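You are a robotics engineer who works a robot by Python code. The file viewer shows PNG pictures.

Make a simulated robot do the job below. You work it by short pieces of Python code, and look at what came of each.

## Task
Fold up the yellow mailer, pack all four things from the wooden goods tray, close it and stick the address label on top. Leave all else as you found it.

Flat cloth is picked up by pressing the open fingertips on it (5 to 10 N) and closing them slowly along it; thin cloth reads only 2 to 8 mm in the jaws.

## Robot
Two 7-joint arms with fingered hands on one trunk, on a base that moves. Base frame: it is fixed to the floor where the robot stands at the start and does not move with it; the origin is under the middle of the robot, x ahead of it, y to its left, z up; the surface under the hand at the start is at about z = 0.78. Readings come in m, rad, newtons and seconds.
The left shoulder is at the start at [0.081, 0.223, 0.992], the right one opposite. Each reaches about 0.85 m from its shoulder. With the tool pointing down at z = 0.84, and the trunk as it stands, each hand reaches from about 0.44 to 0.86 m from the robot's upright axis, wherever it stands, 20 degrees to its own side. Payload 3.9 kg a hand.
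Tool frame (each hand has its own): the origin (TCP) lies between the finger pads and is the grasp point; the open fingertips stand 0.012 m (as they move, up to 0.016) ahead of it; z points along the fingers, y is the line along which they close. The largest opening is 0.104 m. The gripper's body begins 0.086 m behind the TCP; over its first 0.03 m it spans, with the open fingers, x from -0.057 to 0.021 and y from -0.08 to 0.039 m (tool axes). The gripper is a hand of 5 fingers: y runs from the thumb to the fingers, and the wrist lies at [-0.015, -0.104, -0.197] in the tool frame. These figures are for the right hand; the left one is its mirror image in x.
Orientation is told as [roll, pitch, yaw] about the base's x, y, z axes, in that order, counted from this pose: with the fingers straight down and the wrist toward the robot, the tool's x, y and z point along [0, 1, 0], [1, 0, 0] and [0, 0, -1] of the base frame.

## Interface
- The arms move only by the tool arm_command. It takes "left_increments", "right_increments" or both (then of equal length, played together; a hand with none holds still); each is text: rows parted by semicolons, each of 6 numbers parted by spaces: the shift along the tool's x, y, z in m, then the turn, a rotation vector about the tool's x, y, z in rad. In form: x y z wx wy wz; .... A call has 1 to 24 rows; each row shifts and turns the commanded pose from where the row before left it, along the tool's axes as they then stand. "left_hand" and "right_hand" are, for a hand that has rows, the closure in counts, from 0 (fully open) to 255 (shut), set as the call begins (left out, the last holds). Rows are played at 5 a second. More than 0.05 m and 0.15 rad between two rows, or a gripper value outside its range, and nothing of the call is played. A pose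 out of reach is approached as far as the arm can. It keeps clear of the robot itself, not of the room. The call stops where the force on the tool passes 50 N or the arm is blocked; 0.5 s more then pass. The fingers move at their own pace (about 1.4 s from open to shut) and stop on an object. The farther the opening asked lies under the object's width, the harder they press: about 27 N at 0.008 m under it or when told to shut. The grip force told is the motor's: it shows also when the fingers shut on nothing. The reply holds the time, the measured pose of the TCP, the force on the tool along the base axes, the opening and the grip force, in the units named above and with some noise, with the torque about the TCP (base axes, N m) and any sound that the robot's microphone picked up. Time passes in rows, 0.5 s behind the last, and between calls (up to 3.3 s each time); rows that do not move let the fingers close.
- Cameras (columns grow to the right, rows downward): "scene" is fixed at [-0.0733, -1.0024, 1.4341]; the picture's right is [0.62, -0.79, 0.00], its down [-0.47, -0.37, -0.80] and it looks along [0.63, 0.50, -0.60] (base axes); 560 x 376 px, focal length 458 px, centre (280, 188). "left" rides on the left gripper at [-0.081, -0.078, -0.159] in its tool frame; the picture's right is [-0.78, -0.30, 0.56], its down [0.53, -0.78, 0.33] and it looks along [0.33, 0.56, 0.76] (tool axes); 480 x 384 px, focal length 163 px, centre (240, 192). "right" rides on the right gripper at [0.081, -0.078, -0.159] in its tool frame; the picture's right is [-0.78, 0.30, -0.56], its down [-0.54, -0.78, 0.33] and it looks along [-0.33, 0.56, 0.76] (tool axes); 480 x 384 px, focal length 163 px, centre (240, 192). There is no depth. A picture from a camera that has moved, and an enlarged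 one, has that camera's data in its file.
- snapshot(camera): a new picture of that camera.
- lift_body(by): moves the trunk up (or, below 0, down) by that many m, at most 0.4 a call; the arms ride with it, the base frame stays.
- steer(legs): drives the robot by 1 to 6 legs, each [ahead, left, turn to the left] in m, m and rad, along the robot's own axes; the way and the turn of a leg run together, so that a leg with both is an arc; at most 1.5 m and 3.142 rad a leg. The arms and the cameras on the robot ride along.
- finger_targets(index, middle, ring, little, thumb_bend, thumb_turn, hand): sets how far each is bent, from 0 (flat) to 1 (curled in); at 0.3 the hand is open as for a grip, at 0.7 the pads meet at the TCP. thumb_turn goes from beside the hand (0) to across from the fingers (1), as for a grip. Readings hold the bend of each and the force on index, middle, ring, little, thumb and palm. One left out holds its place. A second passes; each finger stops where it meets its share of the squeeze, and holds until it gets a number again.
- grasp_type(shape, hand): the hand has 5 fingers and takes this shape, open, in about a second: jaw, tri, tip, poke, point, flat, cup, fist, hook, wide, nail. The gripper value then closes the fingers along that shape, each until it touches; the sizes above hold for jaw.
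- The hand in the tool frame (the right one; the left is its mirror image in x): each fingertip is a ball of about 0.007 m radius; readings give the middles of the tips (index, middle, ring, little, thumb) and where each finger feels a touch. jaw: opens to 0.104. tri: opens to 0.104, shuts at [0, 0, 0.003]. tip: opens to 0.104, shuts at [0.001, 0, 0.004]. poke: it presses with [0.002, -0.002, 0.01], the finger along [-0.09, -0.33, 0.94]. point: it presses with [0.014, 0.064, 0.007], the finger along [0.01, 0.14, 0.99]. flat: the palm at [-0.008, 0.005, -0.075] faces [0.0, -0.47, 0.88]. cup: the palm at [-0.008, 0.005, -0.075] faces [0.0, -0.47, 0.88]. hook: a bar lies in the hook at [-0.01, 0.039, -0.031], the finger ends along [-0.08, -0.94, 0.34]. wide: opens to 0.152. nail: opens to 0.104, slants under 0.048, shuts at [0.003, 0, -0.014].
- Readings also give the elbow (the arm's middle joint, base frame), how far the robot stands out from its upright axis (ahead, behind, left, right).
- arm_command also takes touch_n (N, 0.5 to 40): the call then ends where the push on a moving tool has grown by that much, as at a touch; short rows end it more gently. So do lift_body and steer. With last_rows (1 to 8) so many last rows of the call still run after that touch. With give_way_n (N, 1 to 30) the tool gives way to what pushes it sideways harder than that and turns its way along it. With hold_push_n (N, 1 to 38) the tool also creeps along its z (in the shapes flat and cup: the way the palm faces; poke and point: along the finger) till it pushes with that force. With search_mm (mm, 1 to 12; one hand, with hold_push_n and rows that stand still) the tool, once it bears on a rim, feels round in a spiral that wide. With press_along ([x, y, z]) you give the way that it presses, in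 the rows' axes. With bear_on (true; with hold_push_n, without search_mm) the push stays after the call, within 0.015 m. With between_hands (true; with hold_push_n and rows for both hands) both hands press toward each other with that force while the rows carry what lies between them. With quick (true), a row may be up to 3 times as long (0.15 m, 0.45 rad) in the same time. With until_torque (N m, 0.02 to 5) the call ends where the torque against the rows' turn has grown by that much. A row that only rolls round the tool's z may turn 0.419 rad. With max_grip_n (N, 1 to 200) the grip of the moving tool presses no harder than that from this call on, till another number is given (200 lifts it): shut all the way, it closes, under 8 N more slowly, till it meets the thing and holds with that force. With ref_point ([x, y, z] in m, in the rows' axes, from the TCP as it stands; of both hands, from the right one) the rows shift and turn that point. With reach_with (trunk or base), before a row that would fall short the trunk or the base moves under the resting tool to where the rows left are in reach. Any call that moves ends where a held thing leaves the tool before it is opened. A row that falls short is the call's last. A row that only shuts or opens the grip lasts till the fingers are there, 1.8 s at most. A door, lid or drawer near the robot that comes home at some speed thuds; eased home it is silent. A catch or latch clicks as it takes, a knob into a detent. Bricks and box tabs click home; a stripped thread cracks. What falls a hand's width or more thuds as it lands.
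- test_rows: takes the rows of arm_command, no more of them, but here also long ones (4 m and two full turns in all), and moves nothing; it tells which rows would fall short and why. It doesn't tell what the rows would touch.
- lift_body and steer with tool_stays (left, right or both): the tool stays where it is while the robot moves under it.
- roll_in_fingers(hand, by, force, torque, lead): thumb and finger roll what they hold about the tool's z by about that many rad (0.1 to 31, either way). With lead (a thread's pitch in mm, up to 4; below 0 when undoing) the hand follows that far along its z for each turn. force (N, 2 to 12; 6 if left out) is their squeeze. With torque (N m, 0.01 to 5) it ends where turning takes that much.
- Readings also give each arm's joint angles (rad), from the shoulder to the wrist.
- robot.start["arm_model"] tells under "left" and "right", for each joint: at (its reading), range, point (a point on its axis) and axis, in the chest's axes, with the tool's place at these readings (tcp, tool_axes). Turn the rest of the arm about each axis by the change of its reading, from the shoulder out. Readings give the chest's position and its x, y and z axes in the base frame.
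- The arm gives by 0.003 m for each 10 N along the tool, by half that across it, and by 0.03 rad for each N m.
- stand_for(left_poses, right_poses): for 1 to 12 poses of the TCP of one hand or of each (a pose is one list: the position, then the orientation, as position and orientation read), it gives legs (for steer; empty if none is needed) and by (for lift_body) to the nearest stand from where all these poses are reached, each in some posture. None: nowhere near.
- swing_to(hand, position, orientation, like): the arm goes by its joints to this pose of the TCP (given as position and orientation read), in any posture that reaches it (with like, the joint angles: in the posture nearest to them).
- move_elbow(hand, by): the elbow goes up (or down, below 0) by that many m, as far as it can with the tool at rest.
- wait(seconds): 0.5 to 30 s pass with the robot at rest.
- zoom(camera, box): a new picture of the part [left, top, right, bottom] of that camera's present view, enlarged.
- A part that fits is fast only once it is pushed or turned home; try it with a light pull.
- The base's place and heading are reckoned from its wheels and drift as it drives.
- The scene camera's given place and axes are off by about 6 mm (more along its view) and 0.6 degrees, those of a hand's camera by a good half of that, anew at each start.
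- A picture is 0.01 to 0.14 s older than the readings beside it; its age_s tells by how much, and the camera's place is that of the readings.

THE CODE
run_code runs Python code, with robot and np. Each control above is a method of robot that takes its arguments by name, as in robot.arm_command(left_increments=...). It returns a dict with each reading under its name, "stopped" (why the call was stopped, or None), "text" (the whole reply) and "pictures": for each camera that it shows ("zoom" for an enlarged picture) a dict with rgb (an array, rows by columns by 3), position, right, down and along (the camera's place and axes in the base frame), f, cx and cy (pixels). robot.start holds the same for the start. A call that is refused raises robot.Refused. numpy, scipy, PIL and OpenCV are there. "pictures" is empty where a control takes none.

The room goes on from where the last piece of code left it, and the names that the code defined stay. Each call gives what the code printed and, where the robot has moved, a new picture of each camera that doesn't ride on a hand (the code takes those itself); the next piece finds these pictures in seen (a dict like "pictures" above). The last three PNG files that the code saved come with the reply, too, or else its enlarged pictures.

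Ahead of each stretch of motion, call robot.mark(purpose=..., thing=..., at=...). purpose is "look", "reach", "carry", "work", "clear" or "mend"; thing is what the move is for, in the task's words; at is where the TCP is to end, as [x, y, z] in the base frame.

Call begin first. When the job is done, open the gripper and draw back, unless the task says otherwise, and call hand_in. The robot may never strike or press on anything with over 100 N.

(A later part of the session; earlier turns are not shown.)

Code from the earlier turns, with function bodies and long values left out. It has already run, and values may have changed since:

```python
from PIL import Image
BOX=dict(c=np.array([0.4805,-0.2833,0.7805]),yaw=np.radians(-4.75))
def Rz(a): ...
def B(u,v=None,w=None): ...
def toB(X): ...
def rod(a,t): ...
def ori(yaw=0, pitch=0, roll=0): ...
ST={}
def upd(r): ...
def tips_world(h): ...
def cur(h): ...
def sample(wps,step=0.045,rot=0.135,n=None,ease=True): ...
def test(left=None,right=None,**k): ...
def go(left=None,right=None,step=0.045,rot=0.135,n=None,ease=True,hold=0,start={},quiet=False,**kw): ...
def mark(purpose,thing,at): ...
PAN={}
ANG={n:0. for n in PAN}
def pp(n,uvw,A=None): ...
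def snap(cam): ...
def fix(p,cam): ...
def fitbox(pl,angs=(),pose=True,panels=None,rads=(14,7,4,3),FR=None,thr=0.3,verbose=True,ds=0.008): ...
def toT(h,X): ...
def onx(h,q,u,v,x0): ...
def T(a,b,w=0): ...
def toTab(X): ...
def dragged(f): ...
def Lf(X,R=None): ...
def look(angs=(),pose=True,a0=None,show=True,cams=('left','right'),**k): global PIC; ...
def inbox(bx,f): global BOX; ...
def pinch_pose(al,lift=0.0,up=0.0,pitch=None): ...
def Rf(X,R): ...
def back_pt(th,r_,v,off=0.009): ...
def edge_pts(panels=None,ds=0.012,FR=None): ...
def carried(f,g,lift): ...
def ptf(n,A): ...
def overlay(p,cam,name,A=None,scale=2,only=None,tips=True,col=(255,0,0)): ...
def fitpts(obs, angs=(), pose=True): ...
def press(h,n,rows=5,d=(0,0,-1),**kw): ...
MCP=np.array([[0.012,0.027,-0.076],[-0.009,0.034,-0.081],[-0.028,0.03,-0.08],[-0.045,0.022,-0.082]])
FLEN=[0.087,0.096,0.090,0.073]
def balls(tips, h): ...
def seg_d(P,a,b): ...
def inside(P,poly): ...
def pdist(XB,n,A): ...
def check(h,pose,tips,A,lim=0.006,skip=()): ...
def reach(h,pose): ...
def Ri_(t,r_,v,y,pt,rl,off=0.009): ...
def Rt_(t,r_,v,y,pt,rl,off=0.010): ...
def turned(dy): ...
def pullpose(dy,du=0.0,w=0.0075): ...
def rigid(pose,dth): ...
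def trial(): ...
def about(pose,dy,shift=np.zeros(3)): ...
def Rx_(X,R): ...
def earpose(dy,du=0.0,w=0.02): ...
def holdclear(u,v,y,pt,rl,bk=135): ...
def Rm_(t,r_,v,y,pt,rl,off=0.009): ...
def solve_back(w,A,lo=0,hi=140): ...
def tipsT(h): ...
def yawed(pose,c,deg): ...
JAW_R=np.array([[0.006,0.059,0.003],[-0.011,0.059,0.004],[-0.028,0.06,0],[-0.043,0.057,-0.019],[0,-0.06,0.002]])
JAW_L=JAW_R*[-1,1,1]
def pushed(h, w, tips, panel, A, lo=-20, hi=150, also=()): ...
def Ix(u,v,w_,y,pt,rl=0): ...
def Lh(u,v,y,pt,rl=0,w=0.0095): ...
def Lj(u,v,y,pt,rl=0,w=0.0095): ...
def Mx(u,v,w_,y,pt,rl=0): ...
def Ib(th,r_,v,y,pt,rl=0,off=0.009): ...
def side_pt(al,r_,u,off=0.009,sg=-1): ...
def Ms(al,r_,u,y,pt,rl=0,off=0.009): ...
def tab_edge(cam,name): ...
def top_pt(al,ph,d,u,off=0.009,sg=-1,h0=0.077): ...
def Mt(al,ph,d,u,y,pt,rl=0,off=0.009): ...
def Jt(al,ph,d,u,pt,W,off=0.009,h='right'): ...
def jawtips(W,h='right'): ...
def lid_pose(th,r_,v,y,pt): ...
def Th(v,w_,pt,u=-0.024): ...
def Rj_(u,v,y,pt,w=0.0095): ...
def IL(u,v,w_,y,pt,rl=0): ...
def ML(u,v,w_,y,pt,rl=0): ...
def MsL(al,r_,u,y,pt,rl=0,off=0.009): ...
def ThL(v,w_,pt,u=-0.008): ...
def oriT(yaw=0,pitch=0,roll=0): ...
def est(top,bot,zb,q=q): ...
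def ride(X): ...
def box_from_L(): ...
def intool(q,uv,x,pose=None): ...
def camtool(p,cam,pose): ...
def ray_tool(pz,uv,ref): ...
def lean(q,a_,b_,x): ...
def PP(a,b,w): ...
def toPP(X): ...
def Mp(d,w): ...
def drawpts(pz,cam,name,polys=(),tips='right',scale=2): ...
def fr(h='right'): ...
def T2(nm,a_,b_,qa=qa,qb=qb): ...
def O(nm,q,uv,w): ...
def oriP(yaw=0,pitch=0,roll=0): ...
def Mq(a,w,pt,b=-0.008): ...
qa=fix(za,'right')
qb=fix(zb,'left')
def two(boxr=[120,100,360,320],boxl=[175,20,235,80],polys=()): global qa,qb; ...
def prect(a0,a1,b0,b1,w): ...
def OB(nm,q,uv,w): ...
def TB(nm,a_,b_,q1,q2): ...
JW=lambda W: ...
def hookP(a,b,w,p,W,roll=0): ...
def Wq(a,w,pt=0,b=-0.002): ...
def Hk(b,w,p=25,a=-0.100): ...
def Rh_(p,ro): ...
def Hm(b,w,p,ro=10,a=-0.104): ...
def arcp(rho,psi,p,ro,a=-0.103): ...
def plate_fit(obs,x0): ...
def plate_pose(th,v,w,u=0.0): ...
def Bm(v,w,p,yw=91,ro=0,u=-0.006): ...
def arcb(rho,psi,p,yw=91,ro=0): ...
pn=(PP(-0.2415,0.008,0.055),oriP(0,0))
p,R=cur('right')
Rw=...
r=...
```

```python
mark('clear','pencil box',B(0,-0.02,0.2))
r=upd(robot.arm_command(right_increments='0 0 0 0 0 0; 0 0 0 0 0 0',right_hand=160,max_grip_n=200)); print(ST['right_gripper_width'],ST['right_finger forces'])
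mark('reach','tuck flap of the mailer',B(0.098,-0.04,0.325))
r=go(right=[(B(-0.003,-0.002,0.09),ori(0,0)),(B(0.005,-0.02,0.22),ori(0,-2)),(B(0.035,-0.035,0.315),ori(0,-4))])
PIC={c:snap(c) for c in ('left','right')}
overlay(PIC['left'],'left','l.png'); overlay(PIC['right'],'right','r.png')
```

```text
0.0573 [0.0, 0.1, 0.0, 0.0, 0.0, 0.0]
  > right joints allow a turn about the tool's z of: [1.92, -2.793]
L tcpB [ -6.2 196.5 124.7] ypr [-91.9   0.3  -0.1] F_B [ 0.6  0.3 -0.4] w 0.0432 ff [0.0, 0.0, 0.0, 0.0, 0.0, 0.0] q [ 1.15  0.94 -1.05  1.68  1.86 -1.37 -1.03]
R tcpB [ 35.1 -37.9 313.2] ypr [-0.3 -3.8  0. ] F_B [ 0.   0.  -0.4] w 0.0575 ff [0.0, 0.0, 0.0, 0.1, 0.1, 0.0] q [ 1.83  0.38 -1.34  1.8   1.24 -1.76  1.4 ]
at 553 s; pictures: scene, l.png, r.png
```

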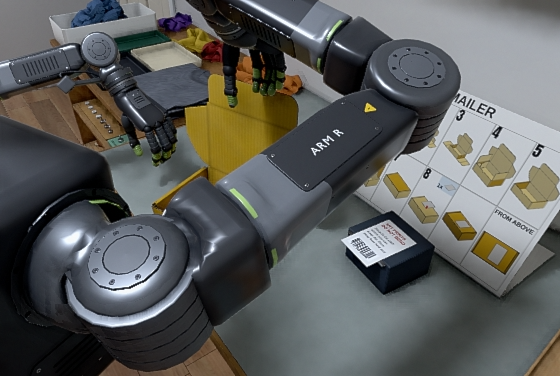

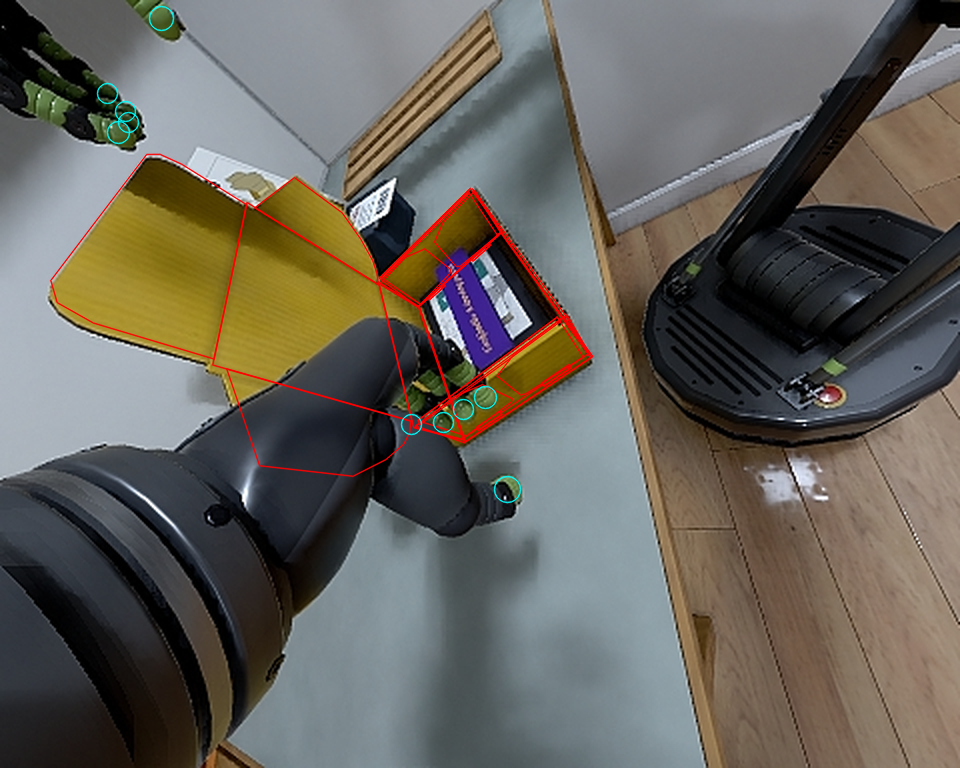

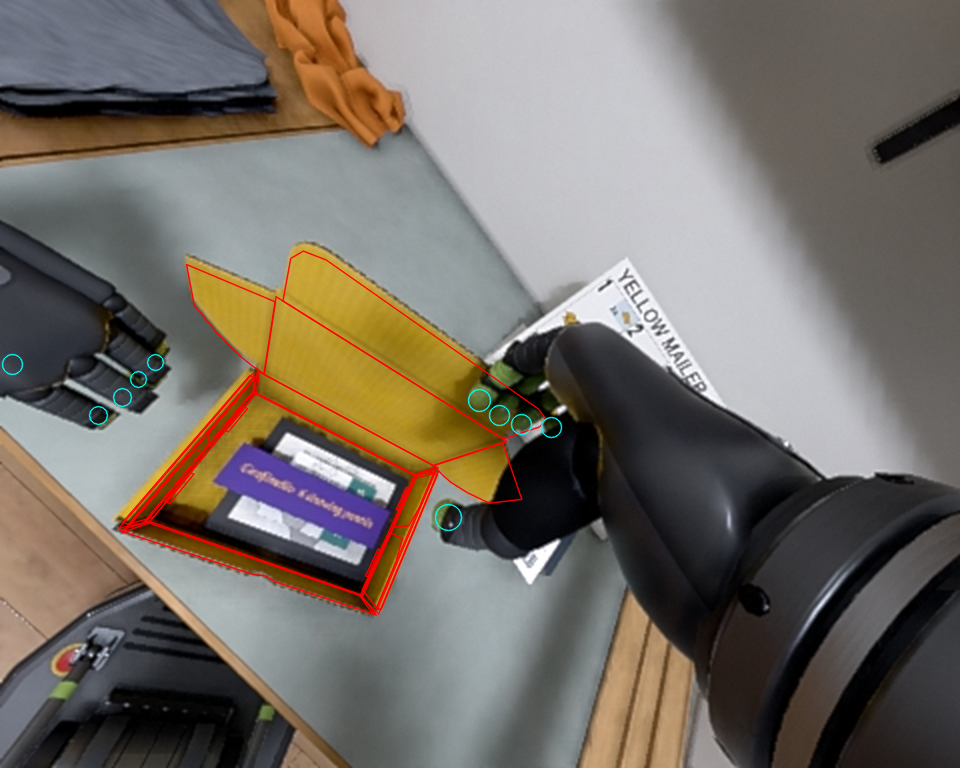

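```python
for n in ('back','lid','tuck','dL','dR','front','oL','sL','iL'): print(n,PAN[n])
print(JAW_R,JAW_L,MCP,FLEN)
look((),pose=False)
s=snap('scene'); overlay(s,'scene','s.png')
```

```text
back ('base', array([0.079 , 0.    , 0.0011]), array([ 0., -1.,  0.]), array([[ 0.079 ,  0.117 ,  0.0022],
       [ 0.1515,  0.117 ,  0.0022],
       [ 0.1515, -0.117 ,  0.0022],
       [ 0.079 , -0.117 ,  0.0022]]))
lid ('back', array([0.1515, 0.    , 0.0011]), array([ 0., -1.,  0.]), array([[ 0.1515,  0.11  ,  0.0022],
       [ 0.306 ,  0.11  ,  0.0022],
       [ 0.306 , -0.11  ,  0.0022],
       [ 0.1515, -0.11  ,  0.0022]]))
tuck ('lid', array([0.306 , 0.    , 0.0011]), array([ 0., -1.,  0.]), array([[ 0.306 ,  0.105 ,  0.0022],
       [ 0.355 ,  0.105 ,  0.0022],
       [ 0.368 ,  0.099 ,  0.0022],
       [ 0.3735,  0.086 ,  0.0022],
       [ 0.3735, -0.086 ,  0.0022],
       [ 0.368 , -0.099 ,  0.0022],
       [ 0.355 , -0.105 ,  0.0022],
       [ 0.306 , -0.105 ,  0.0022]]))
dL ('lid', array([0.    , 0.11  , 0.0011]), array([1., 0., 0.]), array([[0.153 , 0.11  , 0.0022],
       [0.158 , 0.124 , 0.0022],
       [0.168 , 0.138 , 0.0022],
       [0.19  , 0.156 , 0.0022],
       [0.22  , 0.173 , 0.0022],
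       [0.277 , 0.1725, 0.0022],
       [0.299 , 0.11  , 0.0022]]))
dR ('lid', array([ 0.    , -0.11  ,  0.0011]), array([-1.,  0.,  0.]), array([[ 0.153 , -0.11  ,  0.0022],
       [ 0.158 , -0.124 ,  0.0022],
       [ 0.168 , -0.138 ,  0.0022],
       [ 0.19  , -0.156 ,  0.0022],
       [ 0.22  , -0.173 ,  0.0022],
       [ 0.277 , -0.1725,  0.0022],
       [ 0.299 , -0.11  ,  0.0022]]))
front ('base', array([-0.079 ,  0.    ,  0.0011]), array([0., 1., 0.]), array([[-0.079 ,  0.117 ,  0.0022],
       [-0.152 ,  0.117 ,  0.0022],
       [-0.152 ,  0.01  ,  0.0022],
       [-0.142 ,  0.    ,  0.0022],
       [-0.152 , -0.01  ,  0.0022],
       [-0.152 , -0.117 ,  0.0022],
       [-0.079 , -0.117 ,  0.0022]]))
oL ('base', array([0.    , 0.1195, 0.0011]), array([1., 0., 0.]), array([[-0.08  ,  0.1195,  0.0022],
       [-0.08  ,  0.194 ,  0.0022],
       [ 0.08  ,  0.194 ,  0.0022],
       [ 0.08  ,  0.1195,  0.0022]]))
sL ('oL', array([0.    , 0.194 , 0.0011]), array([1., 0., 0.]), array([[-0.076 ,  0.194 ,  0.0022],
       [-0.076 ,  0.1995,  0.0022],
       [ 0.076 ,  0.1995,  0.0022],
       [ 0.076 ,  0.194 ,  0.0022]]))
iL ('sL', array([0.    , 0.1995, 0.0011]), array([1., 0., 0.]), array([[-0.076 ,  0.1995,  0.0022],
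       [-0.0727,  0.2713,  0.0022],
       [-0.057 ,  0.2713,  0.0022],
       [-0.055 ,  0.2745,  0.0022],
       [-0.028 ,  0.2745,  0.0022],
       [-0.026 ,  0.2713,  0.0022],
       [ 0.026 ,  0.2713,  0.0022],
       [ 0.028 ,  0.2745,  0.0022],
       [ 0.055 ,  0.2745,  0.0022],
       [ 0.057 ,  0.2713,  0.0022],
       [ 0.0727,  0.2713,  0.0022],
       [ 0.076 ,  0.1995,  0.0022]]))
[[ 0.006  0.059  0.003]
 [-0.011  0.059  0.004]
 [-0.028  0.06   0.   ]
 [-0.043  0.057 -0.019]
 [ 0.    -0.06   0.002]] [[-0.006  0.059  0.003]
 [ 0.011  0.059  0.004]
 [ 0.028  0.06   0.   ]
 [ 0.043  0.057 -0.019]
 [-0.    -0.06   0.002]] [[ 0.012  0.027 -0.076]
 [-0.009  0.034 -0.081]
 [-0.028  0.03  -0.08 ]
 [-0.045  0.022 -0.082]] [0.087, 0.096, 0.09, 0.073]
at 553 s; pictures: l.png, r.png, s.png
```

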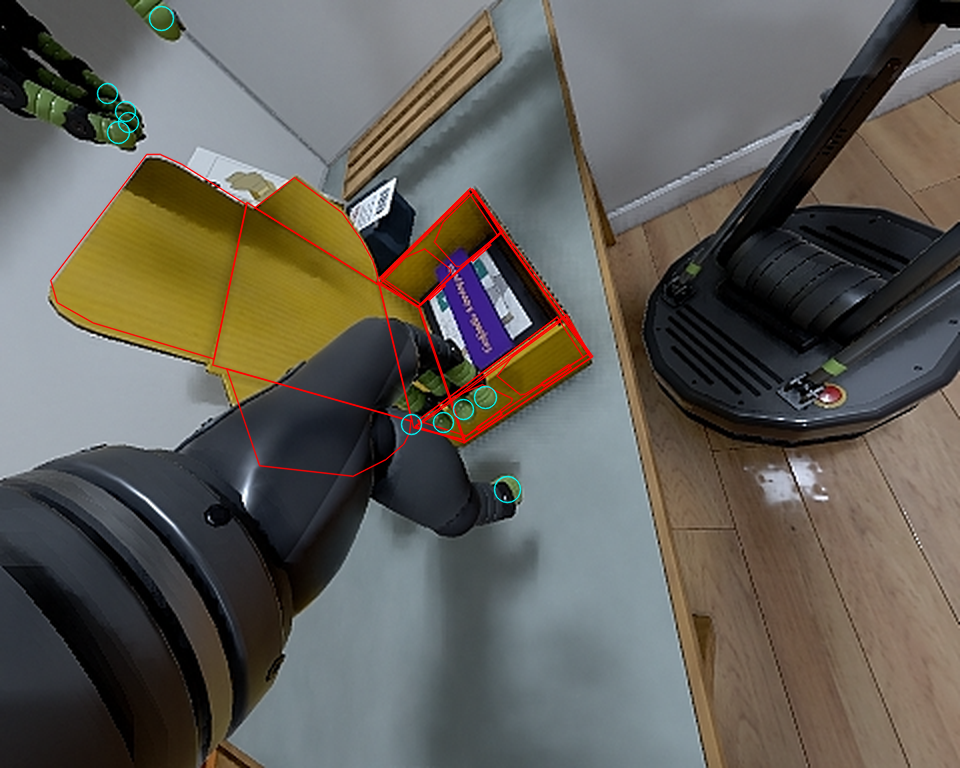

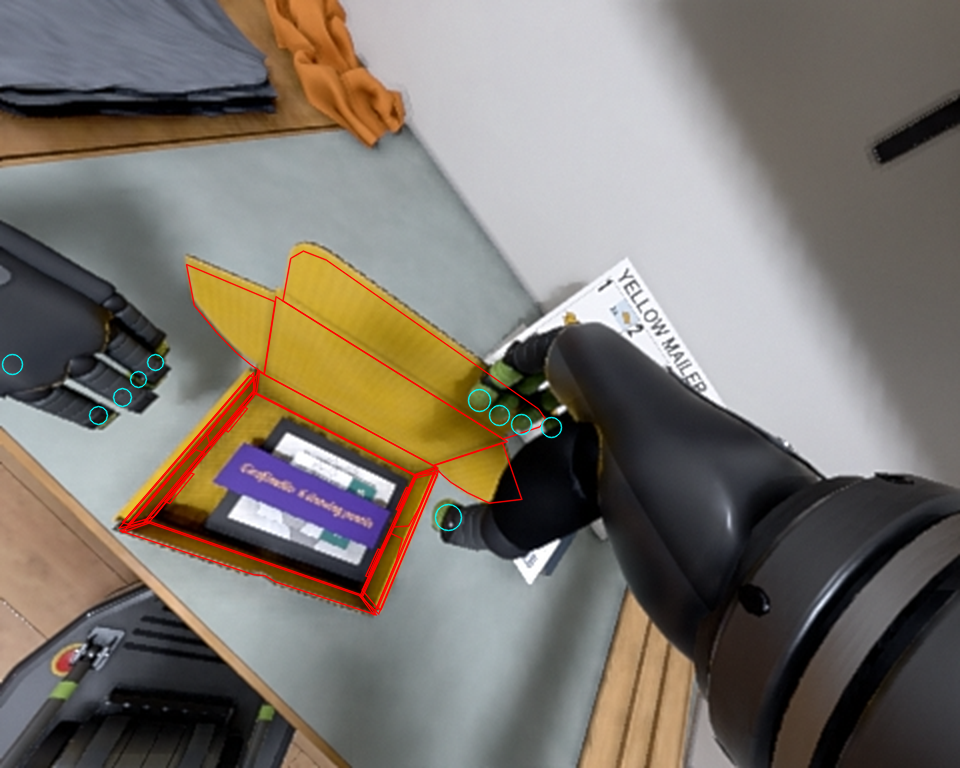

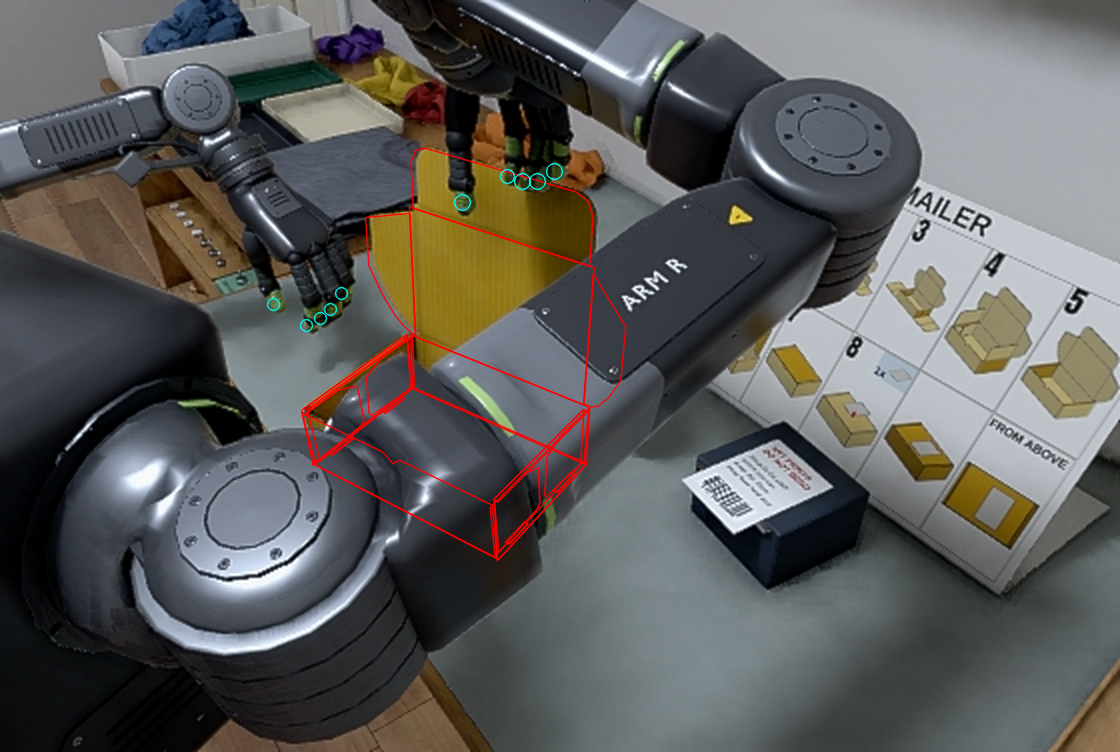

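```python
za=robot.zoom(camera='right',box=[70,100,270,260])['pictures']['zoom']; overlay(za,'right','a.png')
zb=robot.zoom(camera='left',box=[10,60,210,220])['pictures']['zoom']; overlay(zb,'left','b.png')
zs=robot.zoom(camera='scene',box=[160,60,320,180])['pictures']['zoom']; overlay(zs,'scene','s.png')
```

```text
at 553 s; pictures: a.png, b.png, s.png
```

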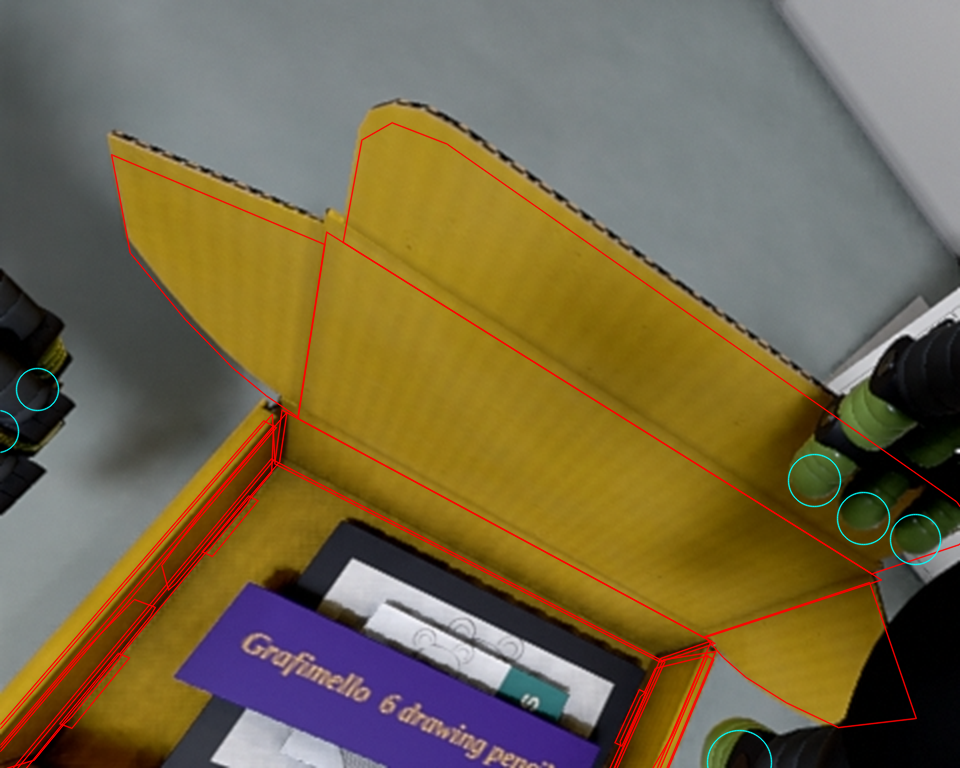

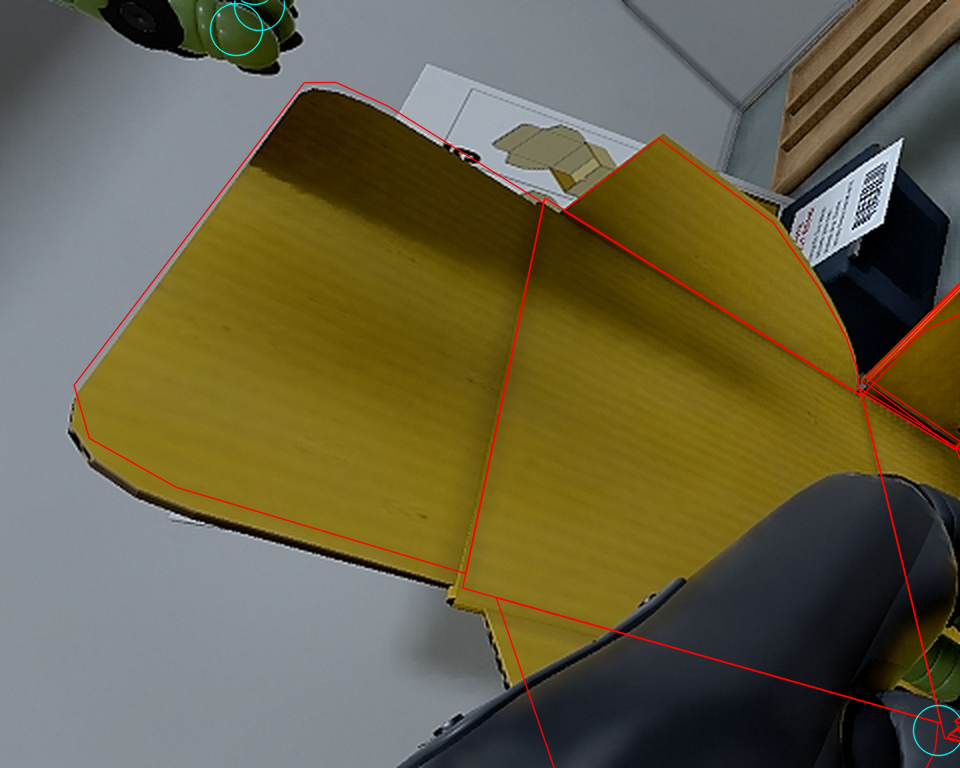

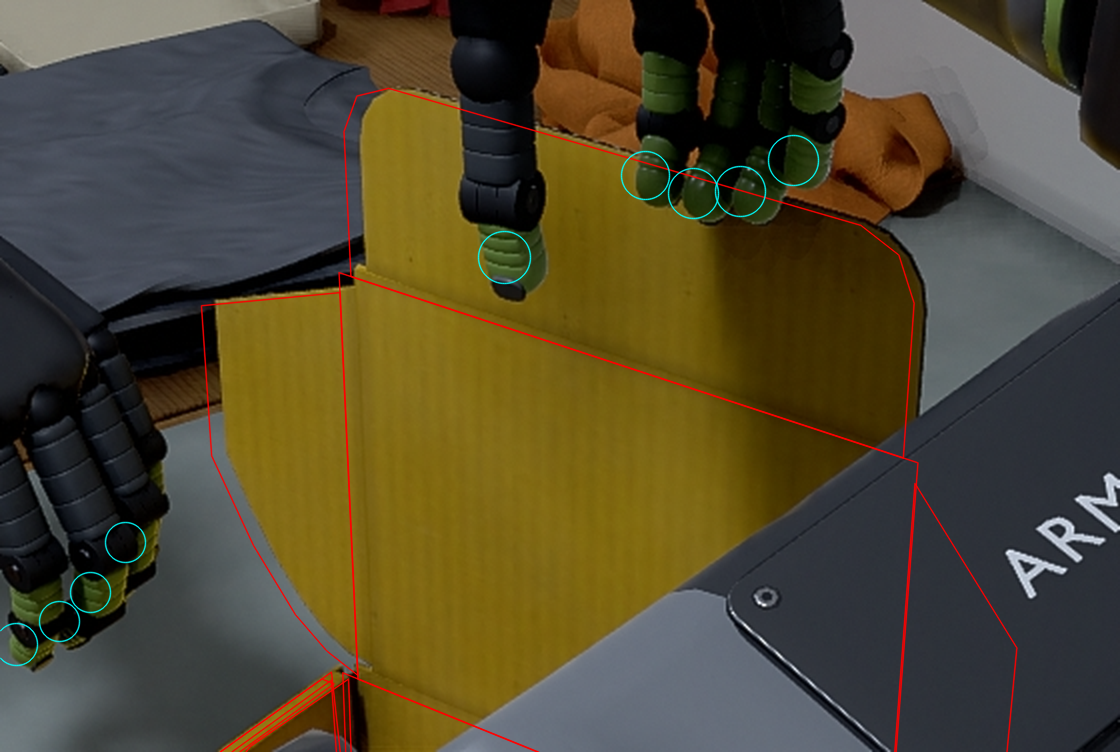

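```python
A_save=dict(ANG); B_save=dict(c=BOX['c'].copy(),yaw=BOX['yaw'])
obs=[('right',za,'dL',(277,172.5),(108,132)),('right',za,'lid',(306,110),(326,211)),('right',za,'dL',(220,173),(126,238)),
     ('left',zb,'lid',(306,110),(452,597)),('left',zb,'dR',(277,-172.5),(663,133)),('right',za,'tuck',(373.5,86),(393,102)),('left',zb,'tuck',(373.5,86),(72,405))]
fitpts(obs,angs=('back','lid','tuck','dL','dR'),pose=False)
print({k:round(float(v),1) for k,v in ANG.items()})
for n,uv in (('lid',(151.5,0)),('lid',(306,0)),('tuck',(373.5,0)),('dL',(277,172.5)),('dL',(220,173)),('dR',(277,-172.5))): print(n,uv,np.round(pp(n,np.array([*uv,1.1])/1000)*1000,1))
overlay(za,'right','a.png');overlay(zb,'left','b.png');overlay(zs,'scene','s.png')
```

```text
pts: c [ 0.4187 -0.4761  0.7797] yaw 5.41 {'back': 84.7, 'lid': -0.2, 'tuck': 3.8, 'dL': 0.2, 'dR': 40.5} res [ 6.4  8.1  5.   5.9  4.3  5.6  1.6  0.9 -0.2 -0.2 29.3 18.8  0.4 -6.2]
{'base': 0.0, 'front': 87.0, 'back': 84.7, 'lid': -0.2, 'tuck': 3.8, 'efL': 90.0, 'ebL': 90.0, 'dL': 0.2, 'oL': 90.0, 'sL': 90.0, 'iL': 90.0, 'efR': 90.0, 'ebR': 90.0, 'dR': 40.5, 'oR': 90.0, 'sR': 90.0, 'iR': 90.0, 'bz': 0.0, 'bp': 0.0, 'br': 0.0}
lid (151.5, 0) [85.7  0.  73.3]
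lid (306, 0) [100.5   0.  227.1]
tuck (373.5, 0) [102.5   0.  294.5]
dL (277, 172.5) [ 97.5 172.5 198.2]
dL (220, 173) [ 92.1 173.  141.5]
dR (277, -172.5) [  57.3 -157.5  202.1]
at 553 s; pictures: a.png, b.png, s.png
```

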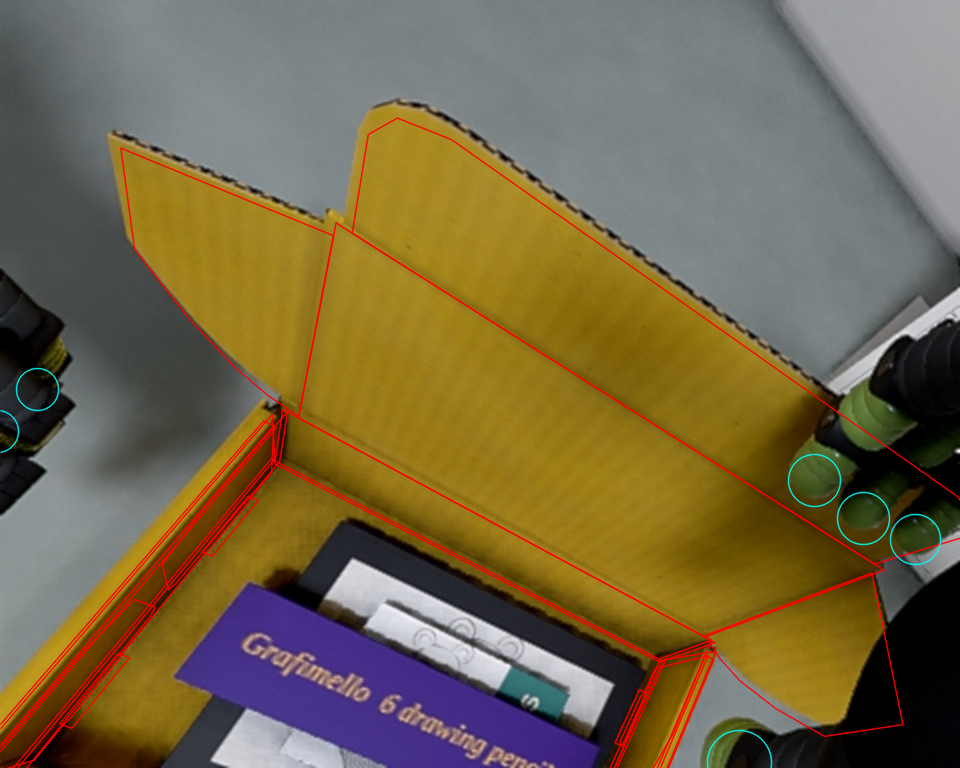

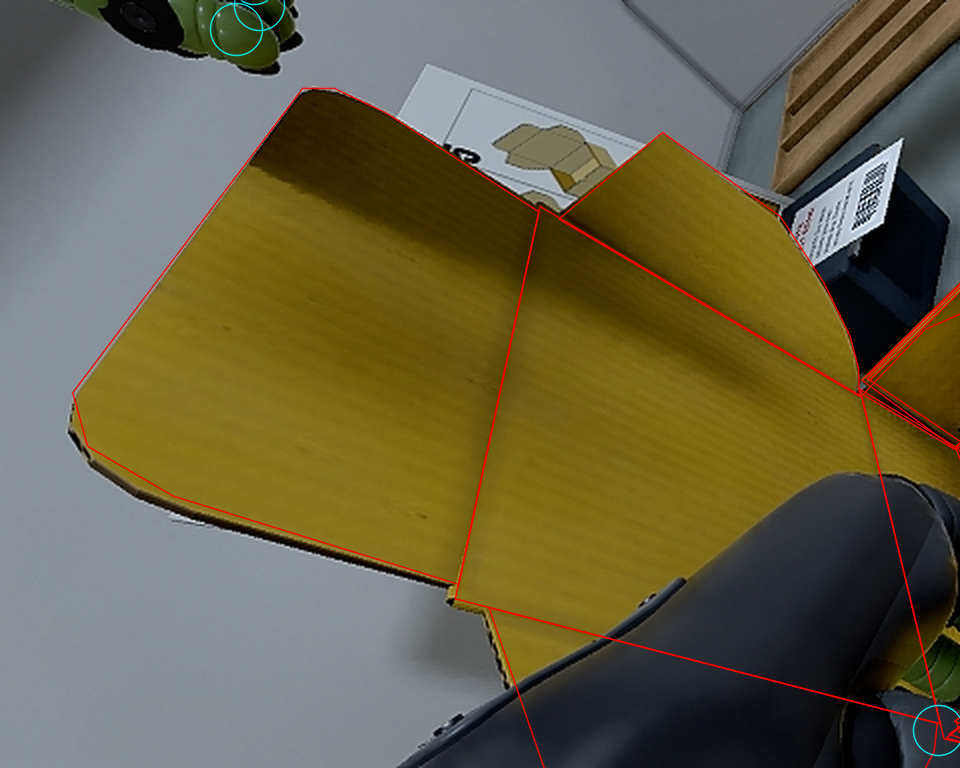

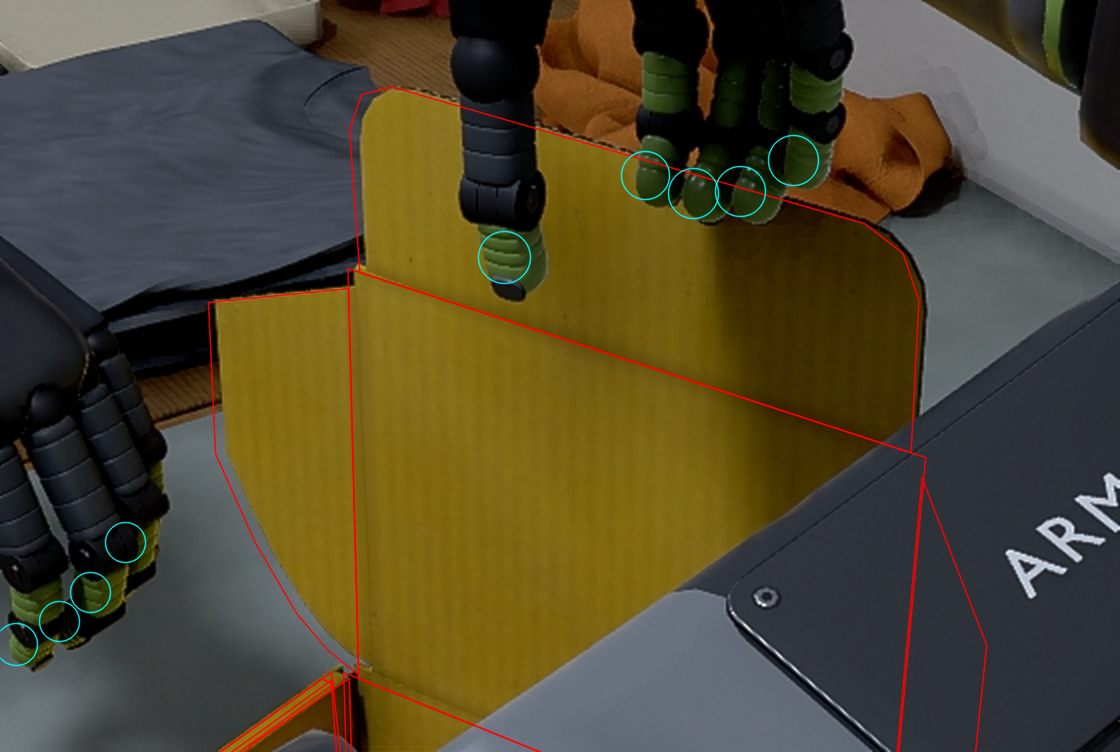

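```python
ANG.update(back=85,lid=-1,tuck=2,dL=0,dR=38)
two(boxr=[50,180,230,320],boxl=[200,85,310,215])
```

```text
at 553 s; pictures: a.png, b.png
```

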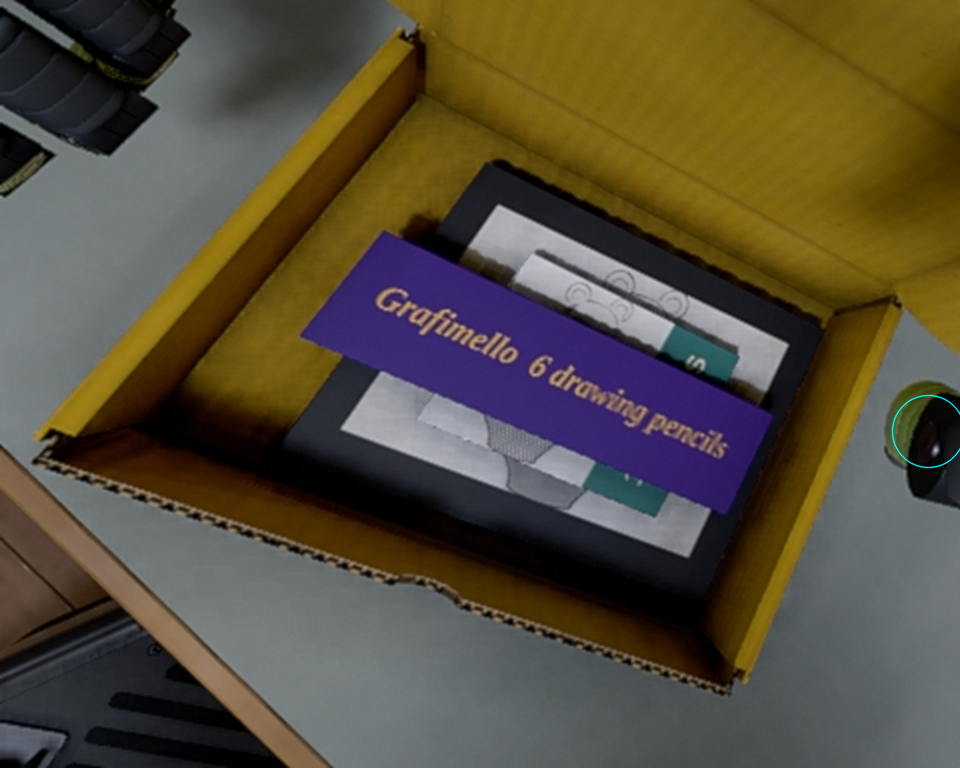

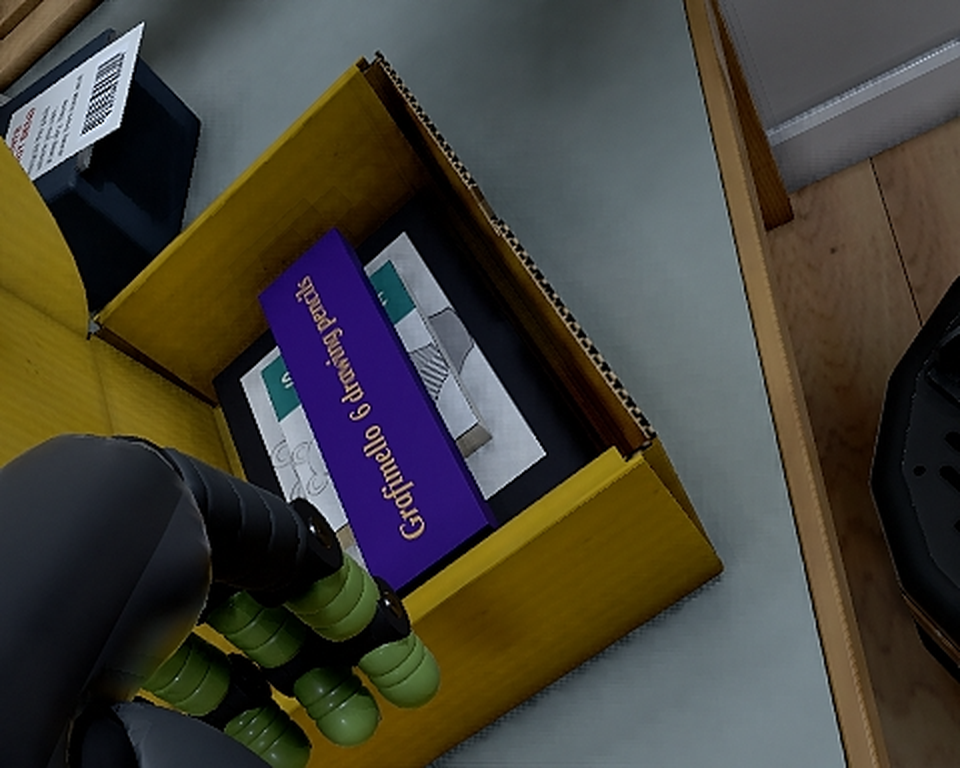

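```python
TB('mat FR',(690,557),(404,232),qa,qb); TB('mat FL',(341,430),(546,453),qa,qb); TB('mat BR',(788,342),(241,376),qa,qb)
TB('frame BR',(824,326),(213,378),qa,qb)
TB('pen FR',(726,514),(334,229),qa,qb); TB('pen FL',(300,336),(492,524),qa,qb); TB('pen BR',(772,412),(259,294),qa,qb)
for w in (0.02,0.025):
    OB('frame FL',qa,(282,446),w); OB('frame FR',qa,(706,598),w); OB('frame BL',qa,(487,162),w); OB('frame FR l',qb,(413,193),w); OB('frame F l',qb,(600,452),w)
TB('front top R',(731,692),(378,53),qa,qb); TB('front top L',(35,462),(653,435),qa,qb)
TB('side top FR',(747,680),(362,58),qa,qb); TB('side top FL',(34,438),(628,460),qa,qb)
a=np.asarray(Image.open('a.png')).astype(float); Image.fromarray((255*(a/255)**0.5).astype(np.uint8)).save('a2.png')
a=np.asarray(Image.open('b.png')).astype(float); Image.fromarray((255*(a/255)**0.5).astype(np.uint8)).save('b2.png')
```

```text
mat FR [-49.6 -92.7  18.8] 0.0007
mat FL [-51.   58.6  20.7] 0.0005
mat BR [ 49.8 -90.4  21.2] 0.0023
frame BR [  64.5 -104.4   21. ] 0.0025
pen FR [-28.5 -91.8  43.9] 0.0007
pen FL [-27.1  88.2  43.8] 0.001
pen BR [ 15.1 -90.7  46. ] 0.002
frame FL [-62.   72.5  20. ]
frame FR [ -61.2 -107.3   20. ]
frame BL [64.4 74.1 20. ]
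frame FR l [ -62.7 -108.2   20. ]
frame F l [-66.5  71.7  20. ]
frame FL [-61.6  72.1  25. ]
frame FR [ -60.8 -105.6   25. ]
frame BL [63.4 73.7 25. ]
frame FR l [ -63.  -100.8   25. ]
frame F l [-66.8  75.7  25. ]
front top R [ -83.9 -115.6   72.8] 0.001
front top L [-82.3 121.2  75. ] 0.0002
side top FR [ -78.2 -119.4   74. ] 0.0007
side top FL [-75.2 125.2  78.3] 0.0011
at 553 s; pictures: a2.png, b2.png
```

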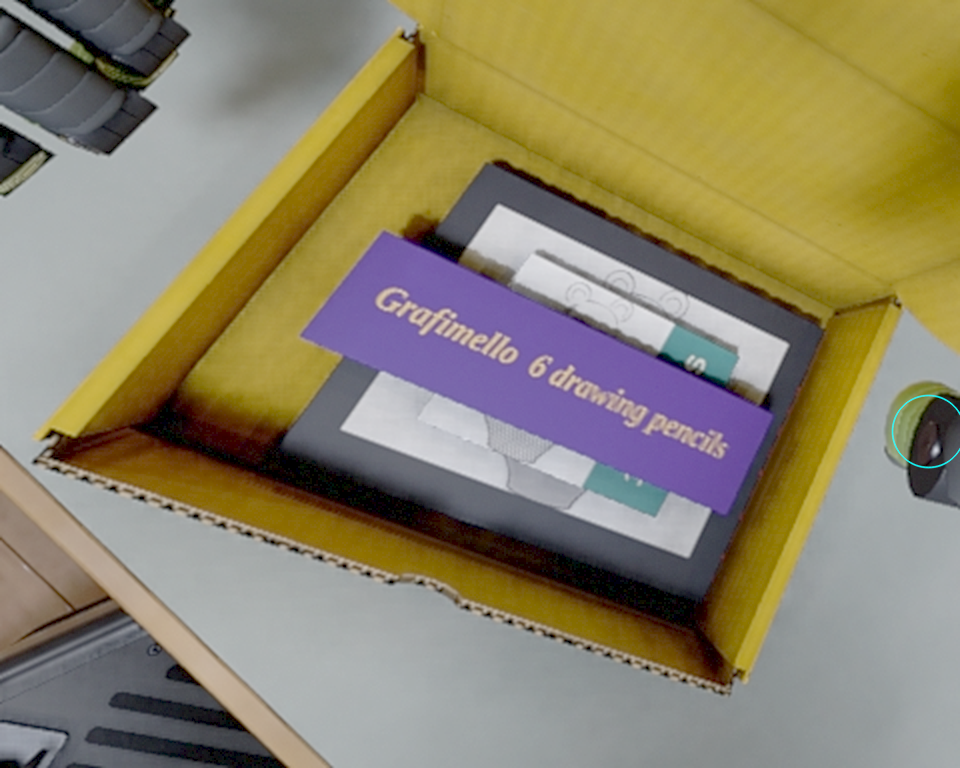

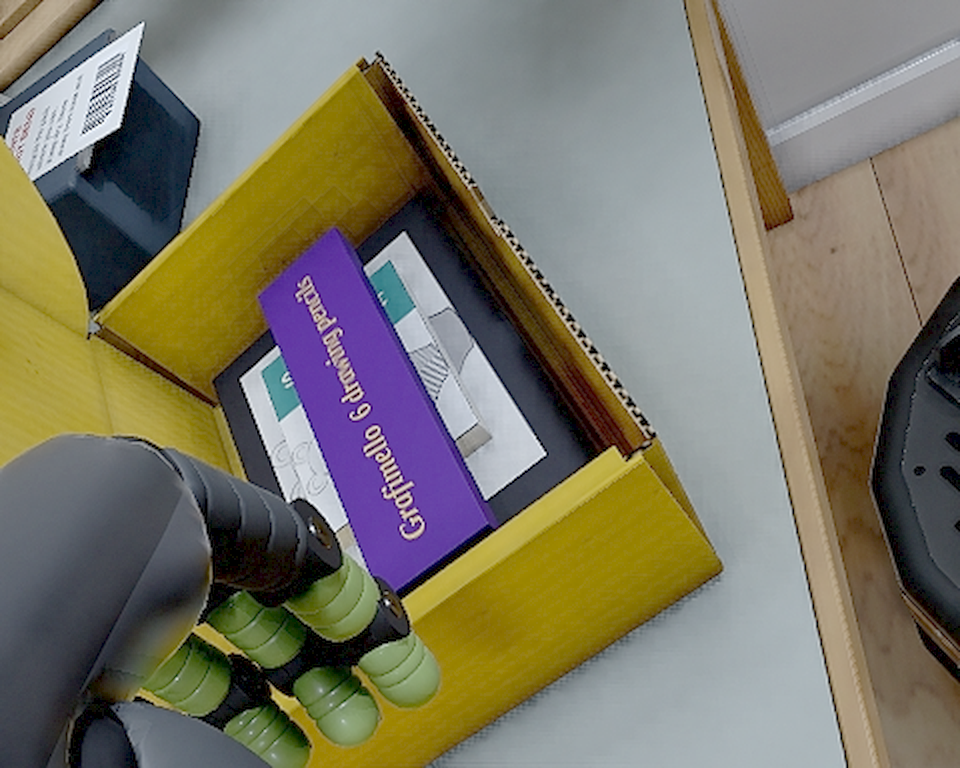

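```python
fr('right'); fr('left')
def AN(**k): return {**ANG,**k}
def PB(n,a,b,A=None,z=1.1): return B(pp(n,np.array([a,b,z])/1000,A or ANG))
def mm(*x): return B(np.array(x,float)/1000)
def pathcheck(h,wps,tips,A,lim=0.008,n=None,start=None,skip=()):
    S,_=sample([start or cur(h)]+list(wps),n=n)
    for i,ps in enumerate(S):
        t=tips(i/(len(S)-1)) if callable(tips) else tips
        print(h[0],i,np.round(toB(ps[0])*1000),'reach %.2f'%reach(h,ps),check(h,ps,t,A,lim,skip))
tR=np.array(ST['right_fingertips']); tL=np.array(ST['left_fingertips'])
R_hold=(PB('tuck',306+40,-40),ori(0,-3,0))
wR=[(mm(66,-40,320),ori(0,-3,0)),(mm(96,-40,306),ori(0,-3,0)),R_hold]
RL0=ori(0,-6,-55); pL0=PB('dL',151.5+112,145)
wL=[(mm(35,238,175),ori(-55,-2,-25)),(pL0-RL0[:,2]*0.075+B(-0.004,0,0)-B(0,0,0),ori(-8,-6,-52)),(pL0,RL0)]
print(np.round(toB(R_hold[0])*1000,1),np.round(toB(pL0)*1000,1))
pathcheck('right',wR,tR,ANG,n=8); pathcheck('left',wL,tL,ANG,lim=0.015)
test(left=wL,right=wR)
axL=Rz(BOX['yaw'])@(ptf('lid',ANG)[0]@np.array([1,0,0.])); print(axL)
def dLpose(phi,lead,r=35,s=112): return (PB('dL',151.5+s,110+r,AN(dL=phi)),rod(axL,np.radians(lead))@RL0)
tw=[(4,24),(18,44),(45,62),(78,76)]
for ph,ld in tw:
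    ps=dLpose(ph,ld); print(ph,ld,np.round(toB(ps[0])*1000),'reach %.2f'%reach('left',ps),check('left',ps,jawtips(0.002,'left'),AN(dL=ph),0.01))
test(left=wL+[dLpose(*x) for x in tw],right=wR)
```

```text
{'bend': [0.48, 0.48, 0.49, 0.48, 0.48, 1.0], 'finger forces': [0.0, 0.0, 0.0, 0.1, 0.1, 0.0], 'gripper_width': 0.0575, 'gripper_force': 0.0, 'touch': [[0.0048, 0.0211, 0.0041], [-0.0107, 0.0197, 0.0039], [-0.0271, 0.0199, -0.0003], None, [0.0006, -0.0251, 0.0031]], 'mean force': [-0.03, 0.1, 0.61], 'fingertips': [[0.0061, 0.0357, 0.0037], [-0.0114, 0.0343, 0.004], [-0.0266, 0.0354, -0.0001], [-0.0414, 0.0383, -0.0118], [0.0001, -0.0356, 0.0031]]}
{'bend': [0.54, 0.53, 0.54, 0.53, 0.53, 1.0], 'finger forces': [0.0, 0.0, 0.0, 0.0, 0.0, 0.0], 'gripper_width': 0.0432, 'gripper_force': 0.1, 'touch': [[-0.0079, 0.005, 0.0035], [0.0099, 0.0039, 0.001], [0.0273, 0.0035, 0.0004], [0.0416, 0.0016, -0.0124], [0.0, -0.0057, 0.003]], 'mean force': [0.1, -0.02, -0.27], 'fingertips': [[-0.0066, 0.0278, 0.0038], [0.0111, 0.0294, 0.0037], [0.0271, 0.0282, 0.001], [0.0423, 0.0318, -0.0125], [-0.0002, -0.0298, 0.0025]]}
[104.3 -40.  266.9] [ 97.  145.  184.7]
r 0 [ 35. -38. 313.] reach 0.42 []
r 1 [ 43. -39. 317.] reach 0.43 []
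r 2 [ 58. -40. 320.] reach 0.44 []
r 3 [ 73. -40. 319.] reach 0.45 []
r 4 [ 87. -40. 313.] reach 0.46 []
r 5 [ 98. -40. 303.] reach 0.47 []
r 6 [102. -40. 289.] reach 0.47 []
r 7 [104. -40. 274.] reach 0.46 []
r 8 [104. -40. 267.] reach 0.46 []
l 0 [ -6. 197. 125.] reach 0.45 []
l 1 [ -3. 203. 130.] reach 0.46 []
l 2 [  3. 213. 138.] reach 0.47 []
l 3 [  9. 222. 146.] reach 0.48 []
l 4 [ 16. 230. 154.] reach 0.49 []
l 5 [ 23. 235. 162.] reach 0.50 []
l 6 [ 31. 238. 171.] reach 0.51 []
l 7 [ 40. 237. 180.] reach 0.52 []
l 8 [ 51. 235. 190.] reach 0.52 []
l 9 [ 62. 233. 199.] reach 0.53 []
l 10 [ 72. 229. 207.] reach 0.53 []
l 11 [ 83. 224. 215.] reach 0.53 []
l 12 [ 92. 219. 222.] reach 0.53 []
l 13 [ 99. 212. 226.] reach 0.51 []
l 14 [101. 195. 221.] reach 0.49 []
l 15 [ 98. 160. 196.] reach 0.47 []
l 16 [ 97. 145. 185.] reach 0.46 []
16 rows: every row is in reach
left fingertips at the last pose, as now bent (base frame): [[0.529, -0.331, 0.967], [0.53, -0.321, 0.952], [0.528, -0.309, 0.94], [0.53, -0.29, 0.936], [0.472, -0.327, 0.965]]
right fingertips at the last pose, as now bent (base frame): [[0.561, -0.494, 1.04], [0.561, -0.511, 1.04], [0.563, -0.527, 1.044], [0.568, -0.542, 1.056], [0.49, -0.507, 1.045]]
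[0.1041 0.0099 0.9945]
4 24 [ 95. 145. 185.] reach 0.38 ['dL:ring1.0 -3out@(242,163)']
18 44 [ 86. 143. 186.] reach 0.33 ['dL:ring1.0 -5out@(242,163)']
45 62 [ 72. 135. 187.] reach 0.31 ['dL:ring1.0 -2out@(242,162)']
78 76 [ 63. 117. 188.] reach 0.33 ['dL:idx1.0 -2out@(266,137)']
26 rows: every row is in reach
left fingertips at the last pose, as now bent (base frame): [[0.484, -0.329, 0.972], [0.473, -0.325, 0.958], [0.46, -0.323, 0.947], [0.442, -0.316, 0.945], [0.466, -0.383, 0.966]]
right fingertips at the last pose, as now bent (base frame): [[0.56, -0.494, 1.04], [0.561, -0.511, 1.041], [0.563, -0.527, 1.044], [0.568, -0.541, 1.056], [0.49, -0.507, 1.045]]
at 553 s; pictures: scene
```

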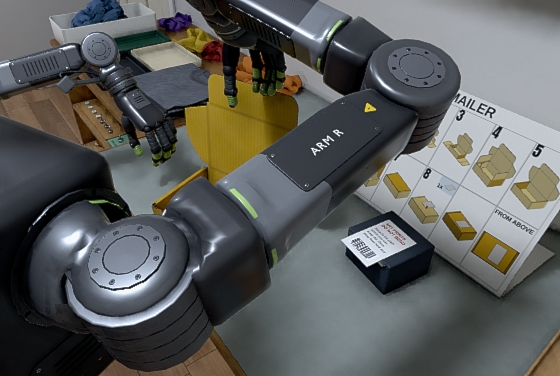

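```python
mark('reach','lid flaps of the yellow mailer',R_hold[0])
go(left=wL,right=wR)
print('elbows',np.round(toB(ST['left_elbow']),3),np.round(toB(ST['right_elbow']),3))
look((),pose=False)
```

```text
> left joints allow a turn about the tool's z of: [1.92, -2.443]
  > right joints allow a turn about the tool's z of: [1.745, -2.443]
L tcpB [ 97.5 140.3 185.6] ypr [  0.1  -6.3 -54.8] F_B [-0.2 -0.5  0.4] w 0.0432 ff [0.1, 0.2, 0.0, 0.0, 0.0, 0.0] q [ 1.13  0.97 -1.11  1.64  1.86 -0.69  0.56]
R tcpB [102.3 -37.  266.5] ypr [ 0.  -3.2 -0.1] F_B [ 0.7 -0.3 -0.5] w 0.0575 ff [0.1, 0.0, 0.1, 0.0, 0.1, 0.1] q [ 1.74  0.36 -1.41  1.62  1.12 -1.6   1.27]
elbows [-0.258  0.457  0.284] [-0.081 -0.336  0.41 ]
at 557 s; pictures: scene, l.png, r.png
```

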